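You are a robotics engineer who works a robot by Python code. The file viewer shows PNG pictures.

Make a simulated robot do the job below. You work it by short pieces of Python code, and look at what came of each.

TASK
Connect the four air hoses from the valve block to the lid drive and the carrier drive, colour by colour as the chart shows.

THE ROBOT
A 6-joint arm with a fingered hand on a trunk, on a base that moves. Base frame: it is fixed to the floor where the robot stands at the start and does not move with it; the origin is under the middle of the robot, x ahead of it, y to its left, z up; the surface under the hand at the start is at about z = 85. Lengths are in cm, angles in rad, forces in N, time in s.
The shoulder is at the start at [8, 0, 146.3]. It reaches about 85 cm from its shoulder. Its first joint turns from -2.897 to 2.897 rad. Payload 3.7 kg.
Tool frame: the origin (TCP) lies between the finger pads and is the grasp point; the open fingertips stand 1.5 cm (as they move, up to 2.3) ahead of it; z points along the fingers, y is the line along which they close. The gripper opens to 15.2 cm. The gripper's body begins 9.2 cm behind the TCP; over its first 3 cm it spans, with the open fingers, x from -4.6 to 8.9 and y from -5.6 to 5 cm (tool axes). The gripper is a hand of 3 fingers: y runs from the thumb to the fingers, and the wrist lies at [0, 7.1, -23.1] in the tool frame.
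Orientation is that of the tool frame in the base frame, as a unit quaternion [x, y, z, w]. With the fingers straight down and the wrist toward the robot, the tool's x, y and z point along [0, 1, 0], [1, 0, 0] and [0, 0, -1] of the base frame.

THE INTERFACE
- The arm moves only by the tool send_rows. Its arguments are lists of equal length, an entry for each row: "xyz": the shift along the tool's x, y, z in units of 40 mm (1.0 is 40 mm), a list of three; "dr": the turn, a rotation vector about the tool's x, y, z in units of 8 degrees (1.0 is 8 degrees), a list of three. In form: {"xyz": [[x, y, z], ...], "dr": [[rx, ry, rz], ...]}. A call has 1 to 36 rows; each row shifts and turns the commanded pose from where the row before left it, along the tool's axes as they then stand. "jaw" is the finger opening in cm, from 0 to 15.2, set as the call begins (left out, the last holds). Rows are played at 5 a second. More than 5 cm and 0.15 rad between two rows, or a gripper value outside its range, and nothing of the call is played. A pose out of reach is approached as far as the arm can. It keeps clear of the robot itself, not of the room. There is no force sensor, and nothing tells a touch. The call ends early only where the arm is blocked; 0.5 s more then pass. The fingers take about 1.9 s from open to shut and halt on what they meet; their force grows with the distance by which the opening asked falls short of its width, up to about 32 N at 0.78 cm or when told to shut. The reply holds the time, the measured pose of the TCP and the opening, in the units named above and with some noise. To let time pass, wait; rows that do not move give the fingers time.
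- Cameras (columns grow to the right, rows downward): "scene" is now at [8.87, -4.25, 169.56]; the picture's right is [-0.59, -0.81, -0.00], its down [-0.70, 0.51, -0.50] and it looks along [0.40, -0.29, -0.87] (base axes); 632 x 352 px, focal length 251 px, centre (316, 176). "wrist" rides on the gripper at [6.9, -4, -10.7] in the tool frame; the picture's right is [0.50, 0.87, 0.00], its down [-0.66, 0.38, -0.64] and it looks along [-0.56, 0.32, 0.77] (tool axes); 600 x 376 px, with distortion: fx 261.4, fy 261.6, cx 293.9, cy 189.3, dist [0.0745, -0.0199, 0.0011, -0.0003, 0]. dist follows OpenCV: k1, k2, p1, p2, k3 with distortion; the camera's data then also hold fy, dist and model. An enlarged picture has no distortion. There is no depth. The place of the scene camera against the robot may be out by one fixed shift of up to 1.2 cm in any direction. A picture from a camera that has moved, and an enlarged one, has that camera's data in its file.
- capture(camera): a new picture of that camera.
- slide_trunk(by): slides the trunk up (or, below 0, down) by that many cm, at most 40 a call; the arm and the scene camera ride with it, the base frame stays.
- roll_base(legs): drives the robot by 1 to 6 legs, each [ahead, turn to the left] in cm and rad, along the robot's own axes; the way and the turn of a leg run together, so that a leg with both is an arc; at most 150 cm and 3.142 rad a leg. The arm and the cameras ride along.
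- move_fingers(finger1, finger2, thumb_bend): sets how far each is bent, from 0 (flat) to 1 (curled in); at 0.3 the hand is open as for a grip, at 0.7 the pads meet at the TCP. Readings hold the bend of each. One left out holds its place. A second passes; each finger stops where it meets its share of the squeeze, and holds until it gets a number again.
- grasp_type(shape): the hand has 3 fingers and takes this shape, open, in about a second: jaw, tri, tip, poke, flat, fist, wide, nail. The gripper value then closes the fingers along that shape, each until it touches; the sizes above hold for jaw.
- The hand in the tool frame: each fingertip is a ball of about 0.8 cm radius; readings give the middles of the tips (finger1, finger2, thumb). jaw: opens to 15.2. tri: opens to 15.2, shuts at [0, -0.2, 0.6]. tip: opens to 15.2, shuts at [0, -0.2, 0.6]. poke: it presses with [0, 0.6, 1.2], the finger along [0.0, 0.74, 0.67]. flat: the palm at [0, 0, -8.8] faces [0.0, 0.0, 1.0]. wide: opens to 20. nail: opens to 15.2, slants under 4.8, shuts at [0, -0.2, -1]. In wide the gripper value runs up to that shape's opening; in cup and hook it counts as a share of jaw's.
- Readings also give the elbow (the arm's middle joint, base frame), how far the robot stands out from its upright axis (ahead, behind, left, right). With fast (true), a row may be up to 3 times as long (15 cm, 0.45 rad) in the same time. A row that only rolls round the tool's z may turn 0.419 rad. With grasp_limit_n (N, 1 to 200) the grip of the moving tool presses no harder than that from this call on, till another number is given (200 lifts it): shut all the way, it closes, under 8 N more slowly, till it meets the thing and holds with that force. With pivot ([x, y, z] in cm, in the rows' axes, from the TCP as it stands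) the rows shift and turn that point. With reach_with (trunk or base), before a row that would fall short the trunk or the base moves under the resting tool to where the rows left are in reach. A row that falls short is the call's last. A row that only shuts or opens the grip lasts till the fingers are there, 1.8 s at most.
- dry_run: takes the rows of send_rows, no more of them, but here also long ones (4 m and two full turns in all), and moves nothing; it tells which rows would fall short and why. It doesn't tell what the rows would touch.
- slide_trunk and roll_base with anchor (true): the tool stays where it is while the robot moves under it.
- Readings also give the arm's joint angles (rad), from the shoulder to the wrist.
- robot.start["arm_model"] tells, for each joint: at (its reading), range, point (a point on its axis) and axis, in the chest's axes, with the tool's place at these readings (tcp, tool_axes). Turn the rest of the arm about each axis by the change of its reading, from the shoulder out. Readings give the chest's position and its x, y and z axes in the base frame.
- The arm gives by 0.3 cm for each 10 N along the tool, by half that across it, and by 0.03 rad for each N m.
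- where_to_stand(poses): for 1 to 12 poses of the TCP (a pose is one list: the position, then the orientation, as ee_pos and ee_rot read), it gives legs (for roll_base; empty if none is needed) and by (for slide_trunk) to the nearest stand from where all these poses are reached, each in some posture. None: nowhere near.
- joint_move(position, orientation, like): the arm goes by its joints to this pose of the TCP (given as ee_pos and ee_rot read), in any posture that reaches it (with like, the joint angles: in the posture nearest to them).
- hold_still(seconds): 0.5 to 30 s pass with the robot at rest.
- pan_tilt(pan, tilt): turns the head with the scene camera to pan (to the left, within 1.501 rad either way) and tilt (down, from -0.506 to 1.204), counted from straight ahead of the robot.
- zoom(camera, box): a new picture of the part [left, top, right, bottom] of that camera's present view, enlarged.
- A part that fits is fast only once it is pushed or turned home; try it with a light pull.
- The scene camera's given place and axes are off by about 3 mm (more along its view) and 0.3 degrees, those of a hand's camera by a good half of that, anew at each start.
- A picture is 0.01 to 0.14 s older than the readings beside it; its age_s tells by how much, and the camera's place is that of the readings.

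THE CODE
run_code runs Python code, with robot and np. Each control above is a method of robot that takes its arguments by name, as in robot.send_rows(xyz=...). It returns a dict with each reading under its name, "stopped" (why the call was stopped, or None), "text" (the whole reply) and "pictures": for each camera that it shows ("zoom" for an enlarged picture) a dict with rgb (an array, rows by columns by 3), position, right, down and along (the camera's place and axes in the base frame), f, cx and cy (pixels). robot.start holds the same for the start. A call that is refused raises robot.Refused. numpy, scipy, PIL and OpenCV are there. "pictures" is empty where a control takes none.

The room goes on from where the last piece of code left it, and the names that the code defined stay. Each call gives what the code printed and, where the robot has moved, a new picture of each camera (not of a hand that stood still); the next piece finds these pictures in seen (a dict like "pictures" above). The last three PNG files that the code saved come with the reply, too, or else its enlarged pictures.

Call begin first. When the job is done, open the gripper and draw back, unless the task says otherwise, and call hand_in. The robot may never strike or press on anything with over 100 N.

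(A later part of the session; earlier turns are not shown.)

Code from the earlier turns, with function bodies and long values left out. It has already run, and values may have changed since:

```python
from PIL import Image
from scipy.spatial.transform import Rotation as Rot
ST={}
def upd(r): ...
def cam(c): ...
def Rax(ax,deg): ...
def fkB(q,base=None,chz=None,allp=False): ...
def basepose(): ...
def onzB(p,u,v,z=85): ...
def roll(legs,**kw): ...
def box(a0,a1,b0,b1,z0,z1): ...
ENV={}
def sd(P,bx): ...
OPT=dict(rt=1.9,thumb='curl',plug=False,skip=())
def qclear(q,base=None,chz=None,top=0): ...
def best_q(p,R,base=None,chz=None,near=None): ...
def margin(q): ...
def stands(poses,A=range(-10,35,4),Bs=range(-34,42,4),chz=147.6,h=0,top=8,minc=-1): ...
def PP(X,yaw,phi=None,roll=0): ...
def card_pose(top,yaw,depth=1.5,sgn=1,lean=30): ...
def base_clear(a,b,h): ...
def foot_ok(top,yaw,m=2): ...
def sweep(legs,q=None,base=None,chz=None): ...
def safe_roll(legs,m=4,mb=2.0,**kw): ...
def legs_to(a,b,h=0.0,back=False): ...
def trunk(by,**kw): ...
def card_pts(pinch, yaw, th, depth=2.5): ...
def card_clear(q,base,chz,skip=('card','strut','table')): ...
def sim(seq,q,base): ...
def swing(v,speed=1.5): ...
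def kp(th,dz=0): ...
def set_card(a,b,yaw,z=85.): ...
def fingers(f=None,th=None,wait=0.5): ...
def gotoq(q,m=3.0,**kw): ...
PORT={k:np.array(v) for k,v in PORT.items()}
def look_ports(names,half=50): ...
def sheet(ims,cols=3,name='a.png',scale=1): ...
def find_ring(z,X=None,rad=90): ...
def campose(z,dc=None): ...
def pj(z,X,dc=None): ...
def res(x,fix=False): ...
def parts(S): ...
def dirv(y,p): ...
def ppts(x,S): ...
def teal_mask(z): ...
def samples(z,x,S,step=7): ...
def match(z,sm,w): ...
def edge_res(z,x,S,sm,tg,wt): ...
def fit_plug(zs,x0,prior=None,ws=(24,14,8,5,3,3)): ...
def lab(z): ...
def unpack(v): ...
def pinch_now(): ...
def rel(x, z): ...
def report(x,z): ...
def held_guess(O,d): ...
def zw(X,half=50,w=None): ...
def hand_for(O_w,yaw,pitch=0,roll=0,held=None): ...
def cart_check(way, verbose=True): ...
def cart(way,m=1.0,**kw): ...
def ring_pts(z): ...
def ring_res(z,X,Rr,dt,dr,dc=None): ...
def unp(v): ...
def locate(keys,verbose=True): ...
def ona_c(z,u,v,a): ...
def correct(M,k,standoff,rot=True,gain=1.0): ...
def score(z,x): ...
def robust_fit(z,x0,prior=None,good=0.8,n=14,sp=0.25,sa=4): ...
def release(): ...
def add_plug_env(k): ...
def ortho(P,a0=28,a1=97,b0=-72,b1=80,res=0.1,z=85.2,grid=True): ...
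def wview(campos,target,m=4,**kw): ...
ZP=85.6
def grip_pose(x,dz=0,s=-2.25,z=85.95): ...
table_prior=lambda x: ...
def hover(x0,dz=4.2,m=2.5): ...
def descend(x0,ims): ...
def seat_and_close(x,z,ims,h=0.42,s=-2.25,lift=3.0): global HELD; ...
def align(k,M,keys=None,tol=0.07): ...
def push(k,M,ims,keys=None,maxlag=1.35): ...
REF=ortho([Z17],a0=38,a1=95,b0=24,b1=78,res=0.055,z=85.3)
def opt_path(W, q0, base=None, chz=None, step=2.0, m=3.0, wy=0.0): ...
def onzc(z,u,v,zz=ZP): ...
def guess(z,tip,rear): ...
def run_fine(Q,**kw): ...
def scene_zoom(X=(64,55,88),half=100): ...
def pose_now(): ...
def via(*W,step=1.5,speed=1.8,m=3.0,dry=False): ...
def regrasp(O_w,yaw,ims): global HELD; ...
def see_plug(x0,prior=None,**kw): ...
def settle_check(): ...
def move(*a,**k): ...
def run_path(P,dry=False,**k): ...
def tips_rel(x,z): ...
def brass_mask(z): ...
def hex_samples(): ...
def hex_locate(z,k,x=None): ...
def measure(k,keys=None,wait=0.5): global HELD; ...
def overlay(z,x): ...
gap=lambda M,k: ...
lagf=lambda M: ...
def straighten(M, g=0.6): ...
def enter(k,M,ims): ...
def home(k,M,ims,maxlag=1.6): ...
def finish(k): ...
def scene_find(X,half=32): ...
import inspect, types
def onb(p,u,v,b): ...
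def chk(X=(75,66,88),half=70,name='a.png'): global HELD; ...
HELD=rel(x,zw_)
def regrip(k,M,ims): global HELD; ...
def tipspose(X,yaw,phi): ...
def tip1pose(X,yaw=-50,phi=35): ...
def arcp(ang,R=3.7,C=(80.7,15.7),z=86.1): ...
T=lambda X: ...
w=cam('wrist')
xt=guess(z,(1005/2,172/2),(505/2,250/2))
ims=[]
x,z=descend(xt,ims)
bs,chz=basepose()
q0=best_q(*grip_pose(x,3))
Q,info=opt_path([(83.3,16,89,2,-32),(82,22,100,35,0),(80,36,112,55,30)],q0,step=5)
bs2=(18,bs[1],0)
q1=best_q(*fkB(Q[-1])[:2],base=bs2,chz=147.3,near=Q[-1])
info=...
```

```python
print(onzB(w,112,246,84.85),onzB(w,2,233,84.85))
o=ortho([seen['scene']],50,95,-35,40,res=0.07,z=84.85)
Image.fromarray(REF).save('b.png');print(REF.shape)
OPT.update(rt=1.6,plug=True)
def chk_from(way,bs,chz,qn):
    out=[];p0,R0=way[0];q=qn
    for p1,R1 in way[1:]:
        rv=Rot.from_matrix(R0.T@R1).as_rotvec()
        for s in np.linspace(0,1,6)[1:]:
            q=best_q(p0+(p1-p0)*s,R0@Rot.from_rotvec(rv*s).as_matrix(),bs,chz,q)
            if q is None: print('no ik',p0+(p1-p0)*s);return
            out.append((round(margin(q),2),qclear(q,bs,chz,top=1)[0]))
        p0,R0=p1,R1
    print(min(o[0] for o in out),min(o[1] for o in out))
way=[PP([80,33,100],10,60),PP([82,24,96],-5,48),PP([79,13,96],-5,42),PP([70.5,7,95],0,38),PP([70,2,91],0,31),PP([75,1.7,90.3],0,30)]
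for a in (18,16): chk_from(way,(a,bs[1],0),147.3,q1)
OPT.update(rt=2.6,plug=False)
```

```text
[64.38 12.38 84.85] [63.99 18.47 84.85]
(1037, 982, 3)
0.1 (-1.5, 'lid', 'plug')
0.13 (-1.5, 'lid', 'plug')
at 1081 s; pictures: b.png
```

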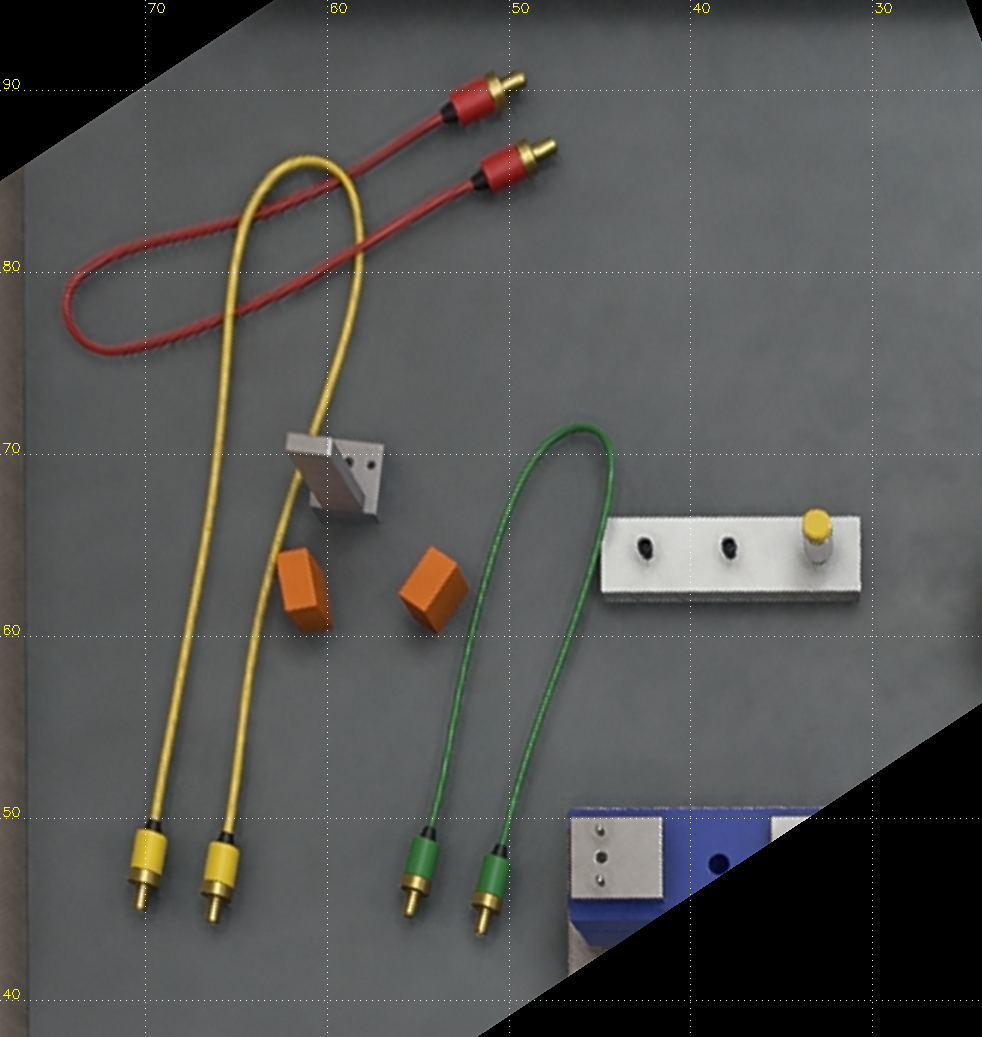

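```python
ENV['key']=box(55.5,65.2,11.8,24.5,85,93.3)
OPT.update(rt=1.6,plug=True);chk_from(way[:-1],(18,bs[1],0),147.3,q1);OPT.update(rt=2.6,plug=False)
ims=[];x,z=seat_and_close(x,z,ims,h=0.42)
via((82,22,100,35,0),(80,36,112,55,30),speed=2.0)
chk((74,12,88),110)
```

```text
0.1 (-1.19, 'keyh', 'cam')
fit med 0.52 score 0.93 plug [85.2  14.99 85.58] yaw,pitch [-31.83   1.34] | grip at s=-2.25 axis off (tool) [-0.05 -0.25  0.46] lean 28.6 side 0.4
bend [0.65, 0.65, 1.0] [[1.6, 0.92, 0.53], [-1.59, 0.93, 0.57], [0.0, 2.93, -4.06]]
bend [0.67, 0.67, 1.0] [[1.22, 0.74, 0.71], [-1.28, 0.73, 0.66], [0.05, 2.95, -4.06]]
fit med 0.48 score 0.88 plug [85.28 14.9  85.63] yaw,pitch [-31.     1.49] | grip at s=-2.13 axis off (tool) [-0.07 -0.33  0.6 ] lean 28.6 side 1.3
fit med 0.36 score 0.96 plug [85.27 14.89 88.28] yaw,pitch [-31.41   2.63] | grip at s=-2.23 axis off (tool) [-0.13 -0.39  0.77] lean 27.2 side 1.0
[[1.22, 0.74, 0.71], [-1.21, 0.75, 0.68], [0.05, 2.95, -4.06]]
via: err 0.0 clear 3.7 roll 0 end [ 80.   36.  112.    0.   51.8  25.8  -0.4  10.1  -0.6   0.    2.2  -0.1  -1.5   0.1]
fit med 0.51 score 0.83 plug [ 82.25  36.79 112.85] yaw,pitch [28.01 52.48] | grip at s=-2.23 axis off (tool) [-0.18 -0.49  0.95] lean 27.3 side 0.9
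at 1093 s; pictures: scene, wrist, a.png
```

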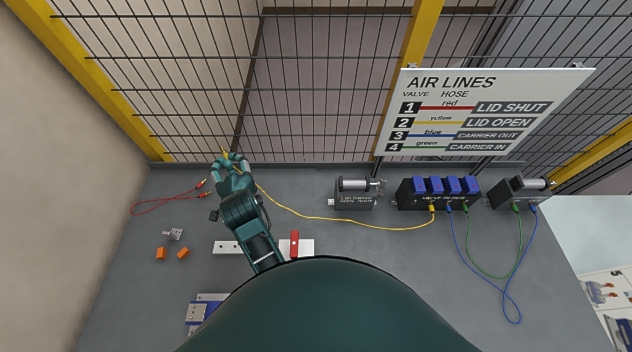

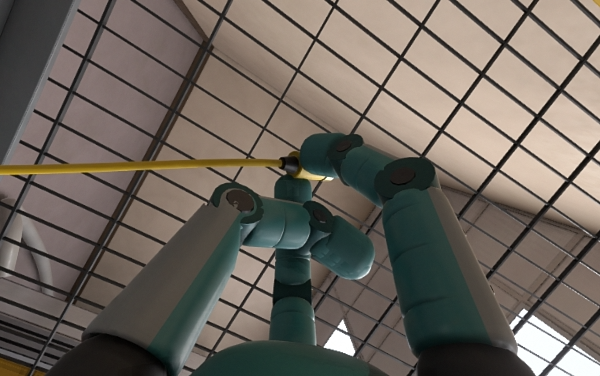

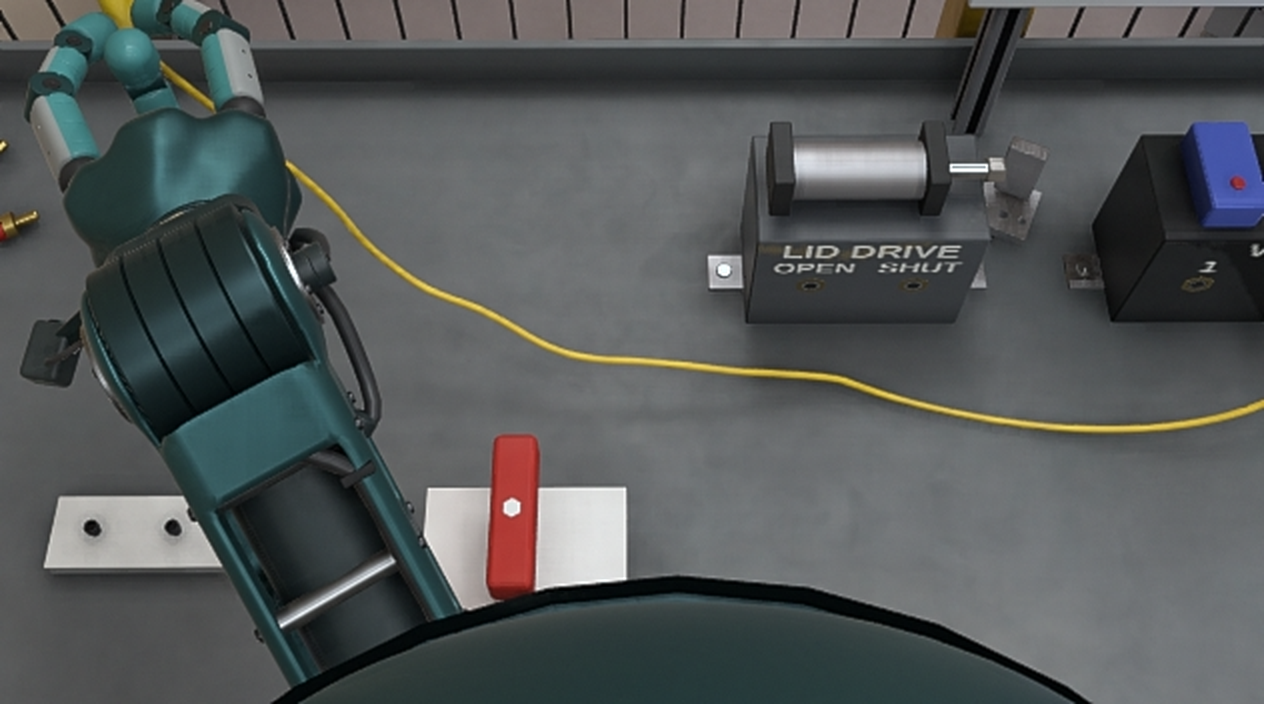

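```python
via((77,37,98,25,25),(81,33,92,12,10),speed=2.0)
x,z=see_plug(held_guess(*HELD));HELD=rel(x,z)
cart([hand_for([86,28,89],-5,4),hand_for([86,24,ZP+0.05],-15,1.5)],m=-1,quiet=True)
fingers(0.635,wait=1.0);fingers(0.615,wait=0.5);OPT.update(rt=2.6,plug=False)
x0=held_guess(*HELD)
cart([(ST['cp']+[0,0,3],ST['cR'])],m=-1,quiet=True)
x,z=see_plug(x0,table_prior);Image.fromarray(overlay(z,x)).save('a.png')
```

```text
via: err 0.0 clear 5.3 roll 0 end [81.  33.  92.   0.  15.9 13.   0.3  5.3 -0.5  0.2  1.6 -0.  -1.7  0.3]
fit med 0.49 score 0.89 plug [83.78 33.43 91.45] yaw,pitch [13.75 16.26] | grip at s=-2.19 axis off (tool) [-0.15 -0.5   0.96] lean 27.6 side 0.5
path ok: margin 0.15 (0.9, 'table', 'plug') end q [-0.34  0.44  0.    1.13  0.11 -1.73  0.62] 9 rows
bend [0.63, 0.63, 1.0] [[1.9, 1.15, 0.66], [-1.89, 1.12, 0.61], [0.02, 2.98, -4.01]]
bend [0.61, 0.61, 1.0] [[2.1, 1.23, 0.69], [-2.22, 1.3, 0.66], [-0.02, 2.85, -3.96]]
path ok: margin 0.12 (2.69, 'table', 'f2') end q [-0.34  0.43  0.    1.26  0.11 -1.84  0.64] 3 rows
fit med 0.47 score 0.91 plug [86.59 24.35 85.64] yaw,pitch [-16.03   0.91] | grip at s=-2.26 axis off (tool) [ 0.41 -1.81  3.39] lean 28.2 side -0.5
at 1104 s; pictures: scene, wrist, a.png
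```

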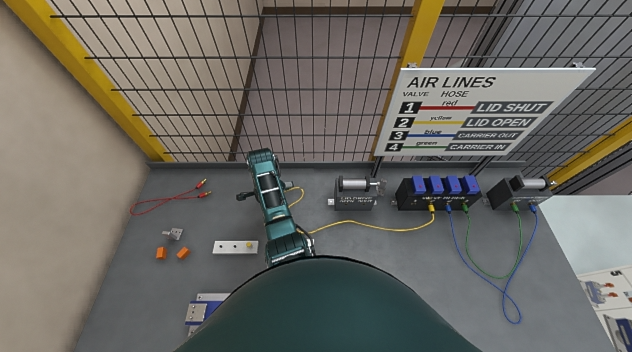

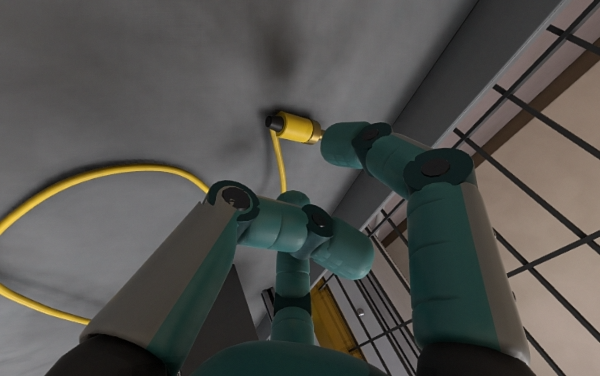

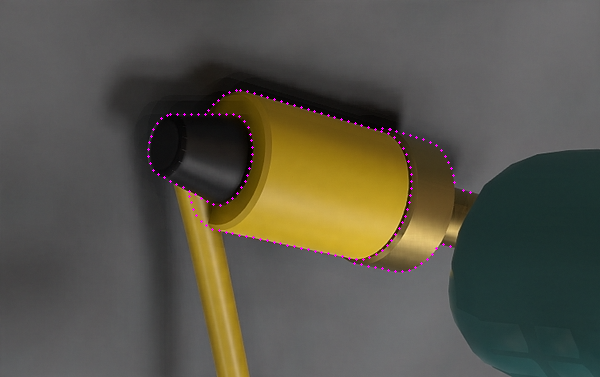

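```python
xt=x.copy();w1=cam('wrist')
cart([PP([80,33,97],-30,42)],quiet=True);upd(robot.hold_still(seconds=0.5));w=cam('wrist');s=scene_zoom((76,16,85),70)
Image.fromarray(ortho([s],58,95,-12,42,res=0.05,z=85.2)).save('a.png')
```

```text
path ok: margin 0.08 (5.11, 'table', 'f1') end q [-0.68  0.42  0.    1.48 -0.03 -1.89  1.19] 9 rows
at 1106 s; pictures: scene, wrist, a.png
```

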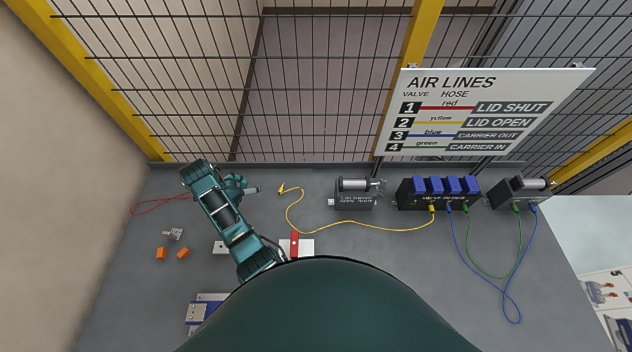

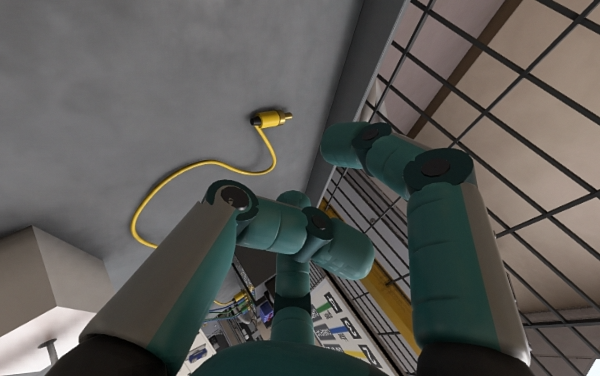

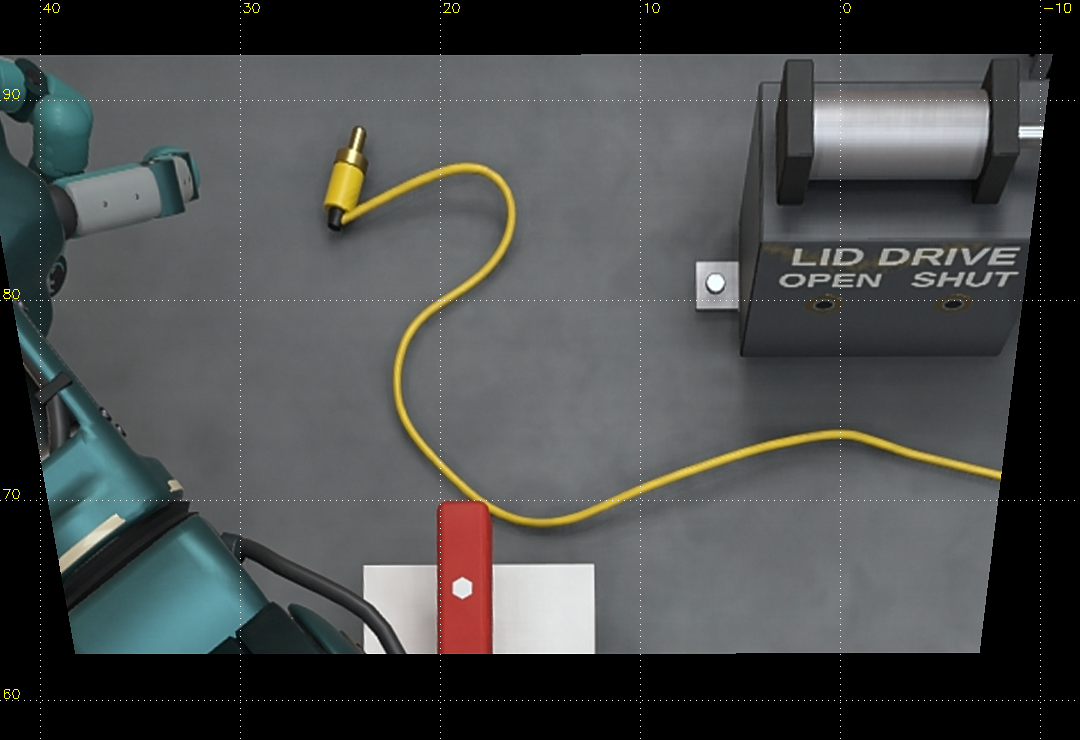

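```python
fingers(0.70,wait=0);OPT.update(rt=0.85)
T=lambda X:tip1pose(X,10,32)
d=dirv(xt[3],0);C=(xt[:3]-d*2.7)[:2];print(C)
cart([T([87.5,22.3,89]),T([87.5,22.3,86.2])],m=0.25,quiet=True)
ims=[cam('wrist')['rgb']]
for an in (-15,15,45):
    move(*T(arcp(an-15,3.7,C)),step=0.6,quiet=True);move(*T(arcp(an,3.6,C)),step=0.6,quiet=True);ims.append(cam('wrist')['rgb'])
move(ST['cp']+[0.4,-0.5,0.3],quiet=True)
cart([(ST['cp']+[-1.5,-1,4.5],Rax('y',-5)@ST['cR'])],m=0.2,quiet=True)
fingers(0.615,wait=0.5);OPT.update(rt=2.6)
w=cam('wrist');z=zw([84,27,85.6],100);Image.fromarray(z['rgb']).resize((1200,752)).save('a.png')
```

```text
bend [0.7, 0.69, 1.0] [[0.74, 0.47, 0.64], [-0.8, 0.49, 0.75], [-0.03, 2.99, -4.01]]
[84.   25.09]
path ok: margin 0.08 (0.46, 'table', 'f1') end q [-0.19  0.48  0.    1.03  0.   -1.65  0.02] 14 rows
path ok: margin 0.16 (1.8, 'table', 'f1') end q [-0.3   0.37  0.    1.38 -0.01 -1.8   0.13] 5 rows
bend [0.61, 0.61, 1.0] [[2.27, 1.23, 0.61], [-2.2, 1.34, 0.56], [-0.06, 3.08, -4.02]]
at 1120 s; pictures: scene, wrist, a.png
```

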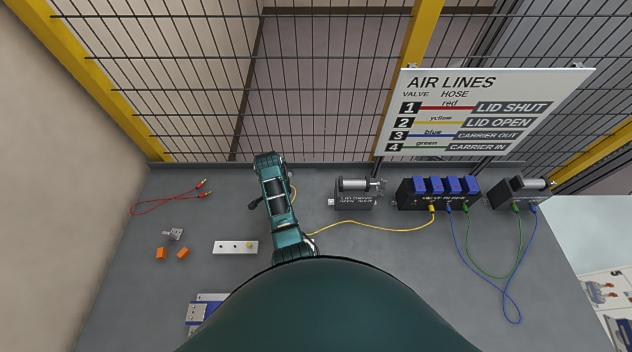

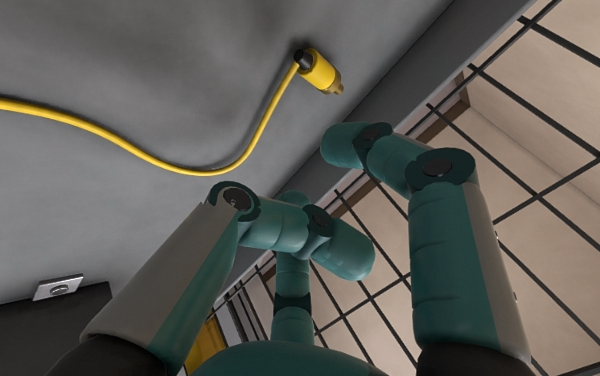

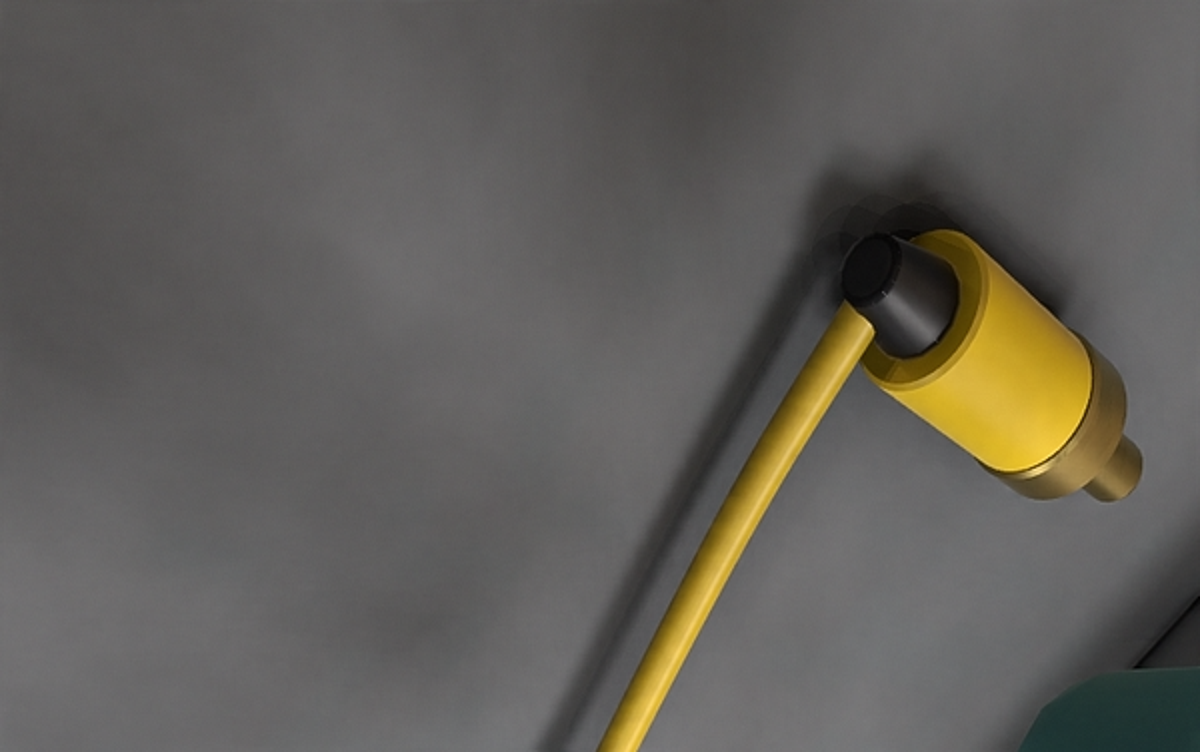

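```python
xt=guess(z,(1120/2,478/2),(866/2,268/2));x,med,fr=robust_fit(z,xt,table_prior);print(x,np.degrees(x[3:]),fr);xt=x
d=dirv(x[3],0);print('tip',x[:3]+d*1.4,'rear',x[:3]-d*3.6)
for uv in [(858,320),(770,460),(690,600),(620,745)]: print(onzc(z,uv[0]/2,uv[1]/2,85.6))
s=seen['scene']
o=ortho([w],70,95,10,38,res=0.035,z=85.5);Image.fromarray(o).save('a.png');sheet(ims,2,name='b.png')
```

```text
len 5.2138559559120505
[89.2  29.04 85.74 -0.03  0.02] [-1.74  0.98] 0.9278350515463918
tip [90.6  29.   85.74] rear [85.6  29.15 85.74]
[85.97 28.72 85.6 ]
[86.13 27.22 85.6 ]
[86.4  25.58 85.6 ]
[86.87 23.7  85.6 ]
at 1120 s; pictures: a.png, b.png
```

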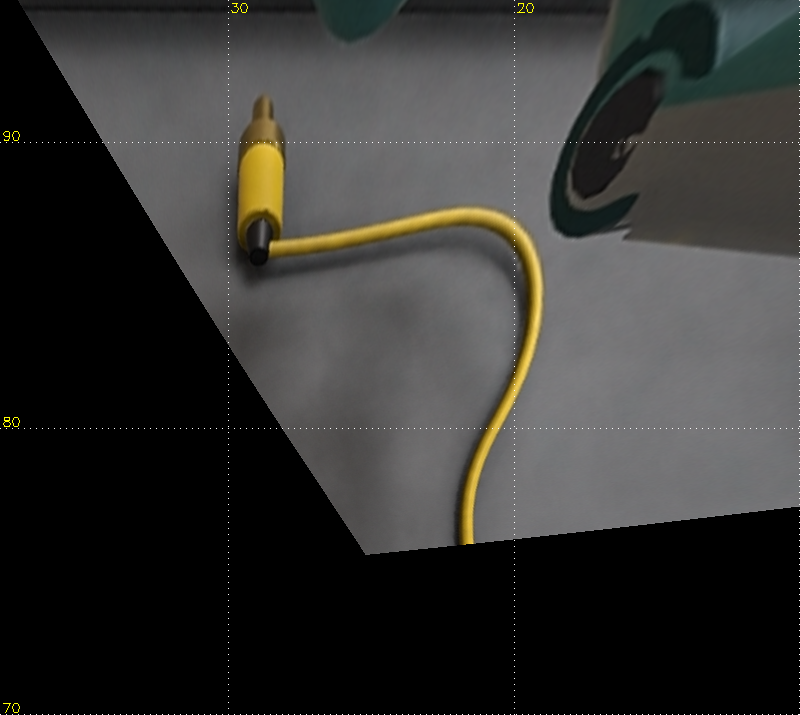

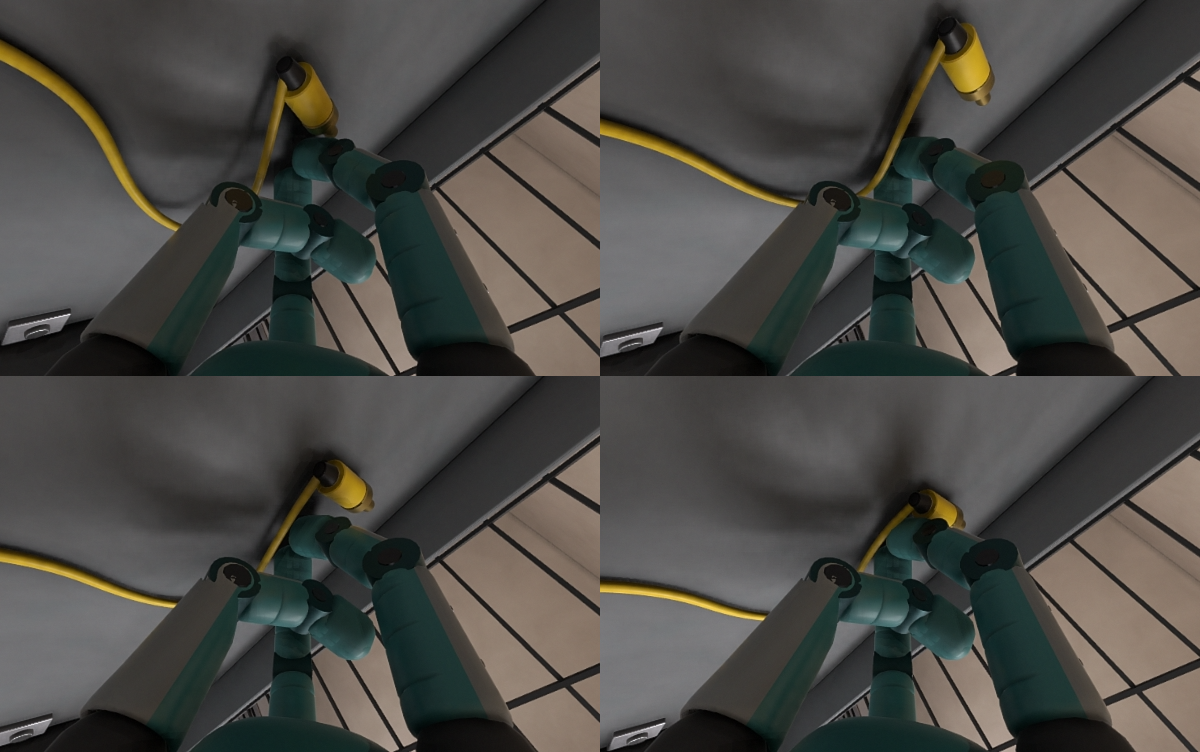

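```python
for dz in (4.2,0):
    q=best_q(*grip_pose(xt,dz,s=-1.6));print(q,margin(q),qclear(q,top=3))
cart([grip_pose(xt,3.0,s=-1.5)],m=1.5,quiet=True)
ims=[];x,z=see_plug(xt,table_prior);ims.append(overlay(z,x))
move(*grip_pose(x,0.7,s=-1.4),step=0.7,quiet=True)
x,z=see_plug(x,table_prior);ims.append(overlay(z,x));sheet(ims,2)
```

```text
[-0.38  0.58  0.    1.01  0.07 -1.75  0.42] 0.21214514229894998 [(3.61, 'lip', 'f1'), (4.67, 'table', 'f1'), (4.76, 'fence', 'f1')]
[-0.38  0.62  0.    0.78  0.07 -1.56  0.41] 0.32553909784856255 [(0.47, 'table', 'f1'), (3.06, 'lip', 'f1'), (4.76, 'fence', 'f1')]
path ok: margin 0.18 (3.21, 'lip', 'f1') end q [-0.38  0.59  0.    0.95  0.07 -1.7   0.42] 5 rows
fit med 0.50 score 0.96 plug [89.02 29.13 85.7 ] yaw,pitch [-1.98  0.53] | grip at s=-1.10 axis off (tool) [ 0.09 -1.46  2.57] lean 29.5 side -0.5
fit med 0.54 score 0.93 plug [89.09 29.21 85.62] yaw,pitch [-1.62  1.01] | grip at s=-1.13 axis off (tool) [ 0.08 -0.4   0.72] lean 29.1 side 0.4
at 1124 s; pictures: scene, wrist, a.png
```

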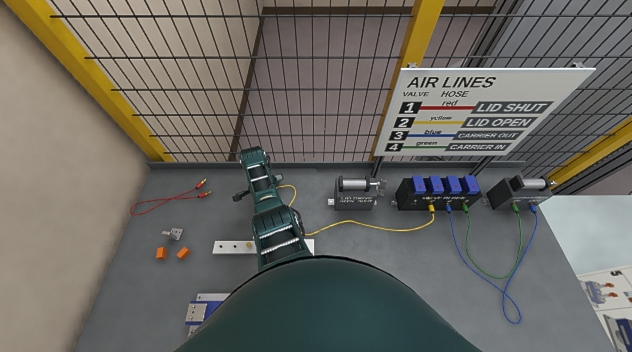

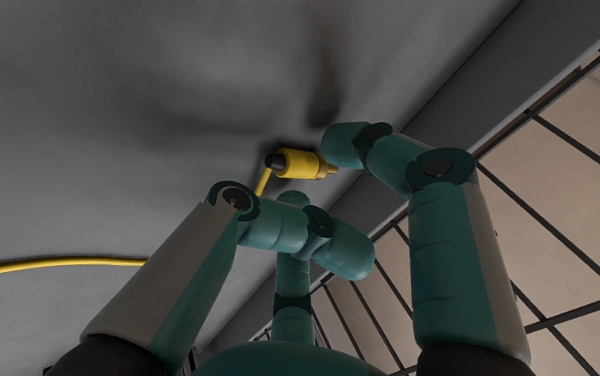

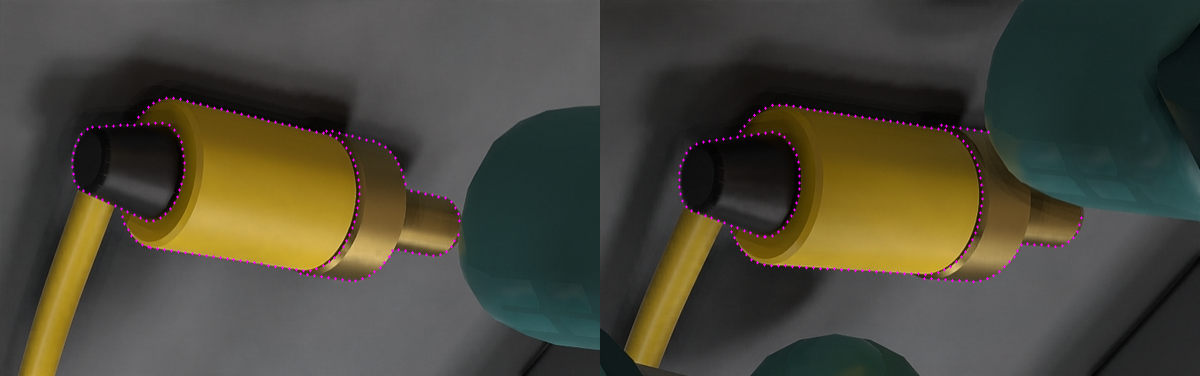

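```python
OPT.update(rt=1.6,plug=True);bs,chz=basepose();qn=ST['q']
w1=[PP([87,29,89],0,30),PP([86,27,95],-10,42),PP([83,19,96],-25,44),PP([80.5,14,95],-30,42)]
chk_from(w1,bs,chz,qn)
for a in (24,20,18):
    for c in (chz,147.3): chk_from([w1[-1],w1[-1]],(a,bs[1],0),c,qn)
w2=[w1[-1],PP([73,9,95],-25,40),PP([68,3,93],-15,36),PP([66,1,91],0,32),PP([71,1.7,90.3],0,30)]
for a in (20,18): chk_from(w2,(a,bs[1],0),147.3,qn)
OPT.update(rt=2.6,plug=False)
```

```text
0.04 (2.23, 'keyh', 'palm')
0.1 (2.23, 'keyh', 'palm')
0.25 (2.23, 'keyh', 'palm')
0.17 (2.23, 'keyh', 'palm')
0.32 (2.23, 'keyh', 'palm')
0.22 (2.23, 'keyh', 'palm')
0.37 (2.23, 'keyh', 'palm')
0.1 (-2.17, 'keyh', 'cam')
0.11 (-2.17, 'keyh', 'cam')
at 1124 s; pictures: none, as the robot has not moved
```

```python
OPT.update(rt=1.6,plug=True)
w1=[PP([87,29,89],0,30),PP([86,28,96],0,44),PP([82,19,103],-5,58)]
chk_from(w1,bs,chz,qn)
for a in (24,18):
    for c in (chz,147.3): chk_from([w1[-1],w1[-1]],(a,bs[1],0),c,qn)
w2=[w1[-1],PP([72,6,103],0,52),PP([67.5,0.5,97],0,42),PP([66,0.5,91.5],0,34),PP([71,1.7,90.3],0,30)]
for a in (18,16): chk_from(w2,(a,bs[1],0),147.3,qn)
OPT.update(rt=2.6,plug=False)
```

```text
0.1 (2.48, 'lip', 'plug')
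0.16 (4.06, 'keyh', 'palm')
0.31 (4.06, 'keyh', 'palm')
0.24 (4.06, 'keyh', 'palm')
0.39 (4.06, 'keyh', 'palm')
0.1 (2.5, 'lid', 'plug')
0.11 (2.5, 'lid', 'plug')
at 1124 s; pictures: none, as the robot has not moved
```

```python
ims=[];x,z=seat_and_close(x,z,ims,h=0.3,s=-2.05)
cart(w1[1:],quiet=True)
p_keep=(ST['cp'].copy(),ST['cR'].copy())
roll([[-10.5,0]],anchor=True);trunk(147.4-basepose()[1],anchor=True)
x,z=see_plug(held_guess(*HELD));HELD=rel(x,z);ims.append(overlay(z,x));sheet(ims,3)
```

```text
fit med 0.49 score 0.93 plug [88.99 29.19 85.61] yaw,pitch [-1.78  1.06] | grip at s=-2.09 axis off (tool) [ 0.01 -0.15  0.26] lean 29.0 side 0.3
bend [0.67, 0.65, 1.0] [[1.38, 0.76, 0.38], [-1.6, 0.86, 0.58], [-0.06, 3.08, -4.02]]
bend [0.66, 0.67, 1.0] [[1.35, 0.73, 0.67], [-1.17, 0.61, 0.55], [-0.06, 3.08, -4.02]]
fit med 0.52 score 0.93 plug [88.93 29.24 85.62] yaw,pitch [-0.47  1.35] | grip at s=-1.90 axis off (tool) [-0.06 -0.3   0.55] lean 28.8 side 1.5
fit med 0.48 score 0.97 plug [88.97 29.11 88.22] yaw,pitch [-2.31  2.18] | grip at s=-1.98 axis off (tool) [-0.12 -0.35  0.67] lean 27.6 side -0.3
[[1.35, 0.73, 0.67], [-1.17, 0.61, 0.55], [-0.06, 3.08, -4.02]]
path ok: margin 0.10 (2.73, 'lip', 'plug') end q [-0.3   0.07  0.    2.08 -0.12 -1.86  0.34] 14 rows
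t 1136.6 p [ 81.5   19.23 102.34] cmd [ 81.5   19.23 102.34] rot err deg 0.0 open 3.87 q [-0.22  0.35  0.    1.67 -0.09 -1.72  0.28] base [18.81 11.42] 0.002 chestz 143.18 stopped None
chest ((np.float64(18.508658061742572), np.float64(11.604019853201375), np.float64(0.0015458697043791991)), np.float64(143.18)) stands out [65.4, 26.8, 30.4, 30.4]
t 1137.9 p [ 81.43  19.09 102.21] cmd [ 81.43  19.09 102.21] rot err deg 0.0 open 3.87 q [-0.22  0.33  0.    1.55 -0.09 -1.58  0.3 ] base [18.82 11.42] 0.002 chestz 147.31 stopped None
fit med 0.48 score 0.93 plug [ 84.54  18.74 103.11] yaw,pitch [-5.3  29.87] | grip at s=-1.95 axis off (tool) [-0.11 -0.36  0.67] lean 27.9 side -0.3
at 1138 s; pictures: scene, wrist, a.png
```

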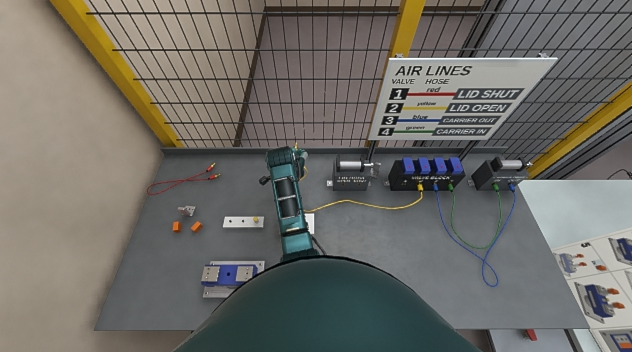

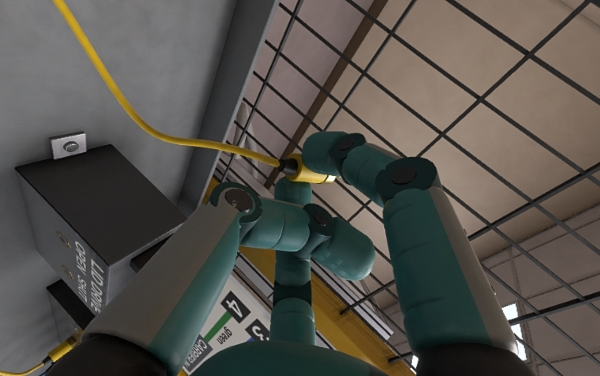

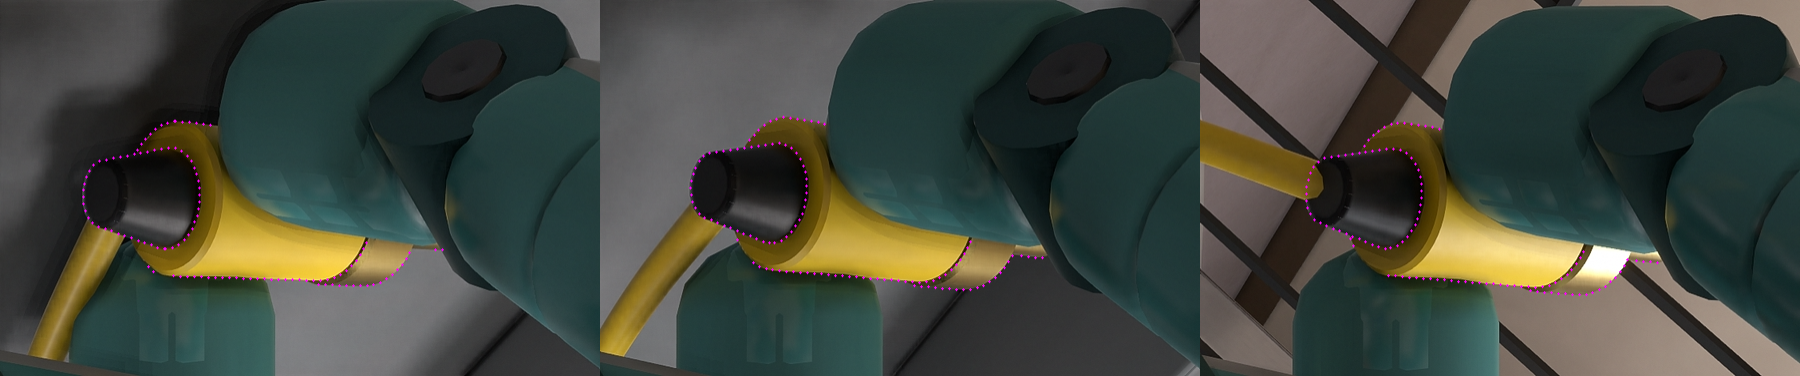

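```python
cart(w2[1:-1]+[hand_for([73.3,PORT['open'][1],90.3],0)],quiet=True)
M=measure('open');Image.fromarray(overlay(M['z'],M['x'])).save('a.png')
```

```text
path ok: margin 0.10 (2.16, 'lid', 'plug') end q [ 0.25  0.32  0.    1.35 -0.05 -1.87 -0.26] 26 rows
no rings

  fit 0.96 tip-port [-2.35 -0.13  0.11] gap 3.76 yaw,pitch [-0.42 -0.02] | s -1.98 off 0.80 lean 27.9 side -0.8 lag [ 0.02 -0.09  0.16]
at 1145 s; pictures: scene, wrist, a.png
```

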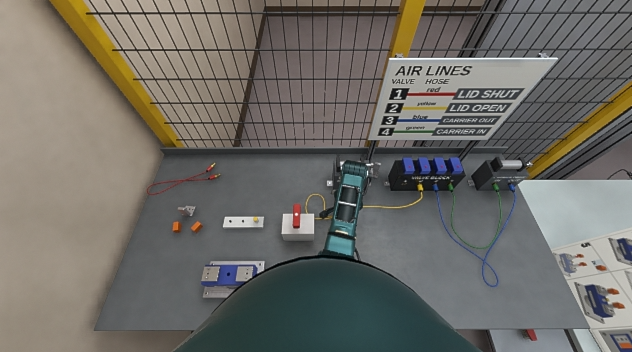

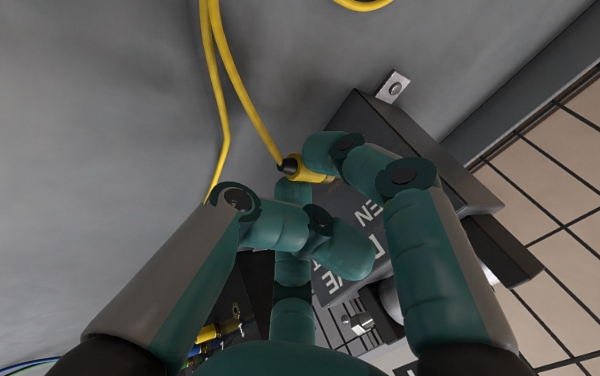

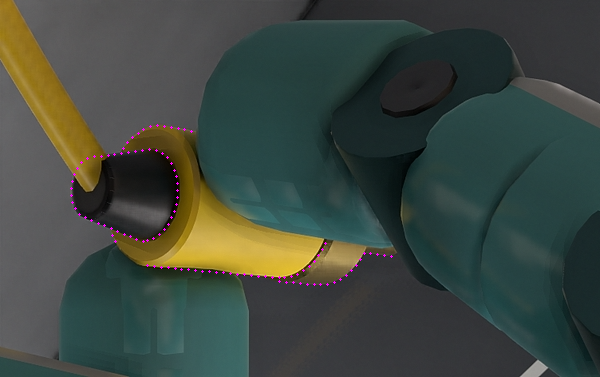

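```python
move(ST['cp']+[0.6,-4.8,0],step=1.2,quiet=True)
LG=[]
for i in range(3):
    M=measure('open');LG.append(lagf(M))
print(np.mean(LG,0));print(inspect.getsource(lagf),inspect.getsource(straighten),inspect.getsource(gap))
```

```text
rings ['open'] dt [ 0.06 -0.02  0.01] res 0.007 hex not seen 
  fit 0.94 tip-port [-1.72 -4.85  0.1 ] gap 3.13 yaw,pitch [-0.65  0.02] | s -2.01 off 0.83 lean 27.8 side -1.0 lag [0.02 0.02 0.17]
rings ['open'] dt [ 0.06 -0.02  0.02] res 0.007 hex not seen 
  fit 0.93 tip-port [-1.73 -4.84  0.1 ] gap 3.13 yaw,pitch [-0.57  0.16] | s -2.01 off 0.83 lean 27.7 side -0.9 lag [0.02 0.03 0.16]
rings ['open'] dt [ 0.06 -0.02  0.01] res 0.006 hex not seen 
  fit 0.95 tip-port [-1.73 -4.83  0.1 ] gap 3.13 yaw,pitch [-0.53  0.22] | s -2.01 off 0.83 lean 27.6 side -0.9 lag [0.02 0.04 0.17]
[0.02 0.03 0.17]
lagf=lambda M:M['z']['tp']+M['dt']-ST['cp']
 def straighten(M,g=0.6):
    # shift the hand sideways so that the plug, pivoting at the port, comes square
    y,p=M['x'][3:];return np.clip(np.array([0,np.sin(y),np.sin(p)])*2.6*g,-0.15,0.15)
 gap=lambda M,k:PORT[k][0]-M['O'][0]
at 1148 s; pictures: scene, wrist, 1808_zoom.png, 1810_zoom.png, 1811_zoom.png
```

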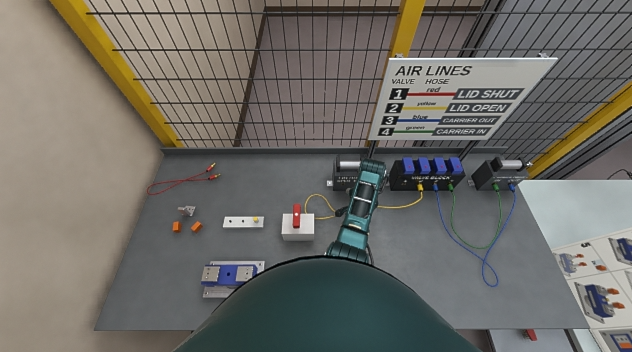

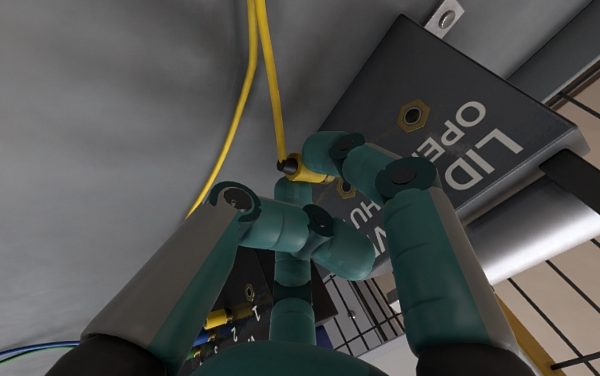

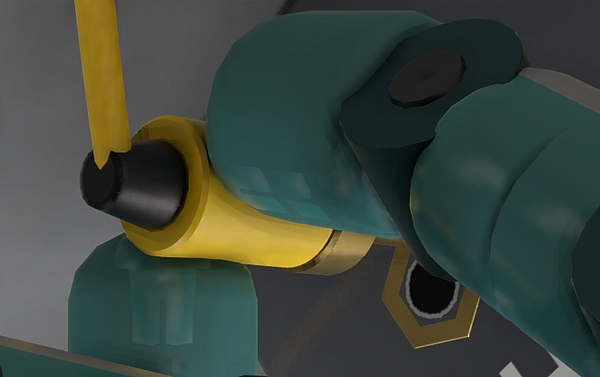

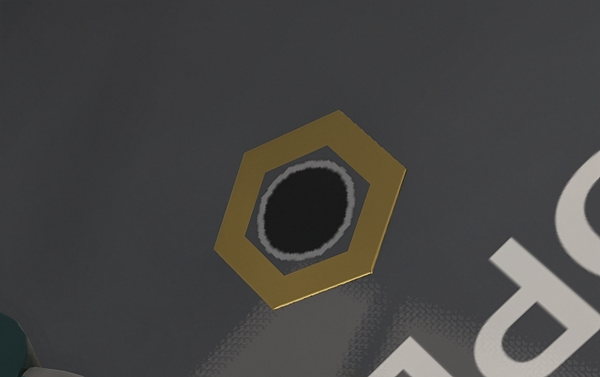

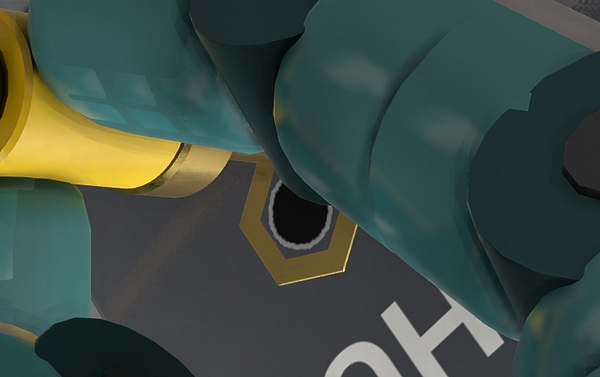

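```python
e=M['tip']-PORT['open']
move(ST['cp']+[0,-e[1],-e[2]],step=1.0,quiet=True);move(ST['cp']+[-0.4-e[0],0,0],step=0.5,quiet=True)
M=measure('open');ims=[overlay(M['z'],M['x'])];print(lagf(M));sheet(ims,1)
```

```text
no rings
hex n=22 dt [0.06 0.04 0.02] res 0.014 
  fit 0.91 tip-port [-0.25  0.02 -0.05] gap 1.65 yaw,pitch [-1.03 -0.36] | s -1.93 off 0.77 lean 28.3 side -1.3 lag [0.26 0.02 0.09]
[0.26 0.02 0.09]
at 1150 s; pictures: scene, wrist, a.png
```

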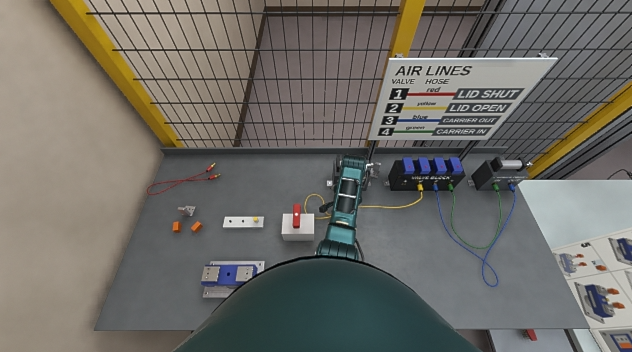

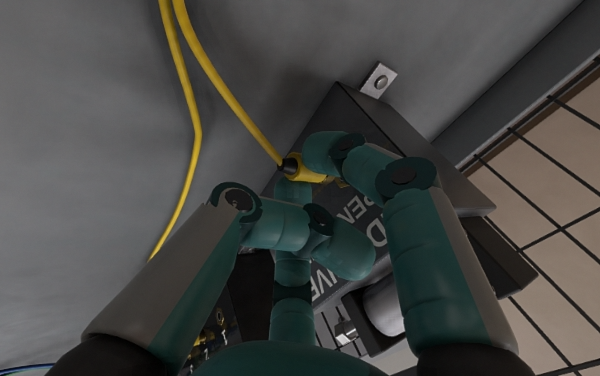

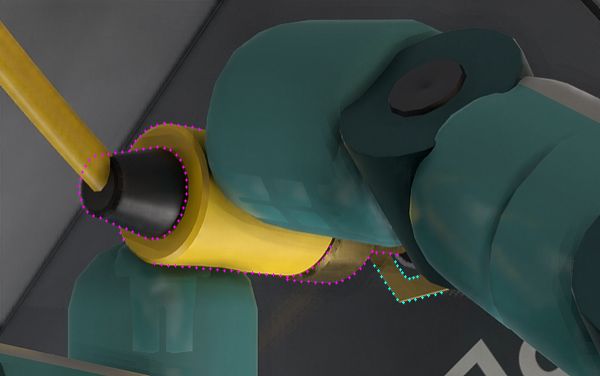

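```python
ims=[];M=enter('open',M,ims);sheet(ims,2)
```

```text
no rings
hex n=23 dt [0.09 0.01 0.04] res 0.017 
  fit 0.89 tip-port [0.22 0.04 0.06] gap 1.19 yaw,pitch [-1.2   0.14] | s -1.91 off 0.77 lean 27.8 side -1.5 lag [0.19 0.07 0.14]
no rings
hex n=21 dt [ 0.07  0.08 -0.02] res 0.017 
  fit 0.88 tip-port [0.45 0.02 0.03] gap 0.96 yaw,pitch [-0.03 -0.02] | s -1.88 off 0.78 lean 27.8 side -0.5 lag [-0.05  0.01  0.13]
no rings
hex n=18 dt [0.09 0.04 0.02] res 0.020 
  fit 0.89 tip-port [0.78 0.01 0.02] gap 0.63 yaw,pitch [0.03 0.42] | s -1.86 off 0.77 lean 27.3 side -0.3 lag [-0.11 -0.    0.09]
at 1154 s; pictures: scene, wrist, a.png
```

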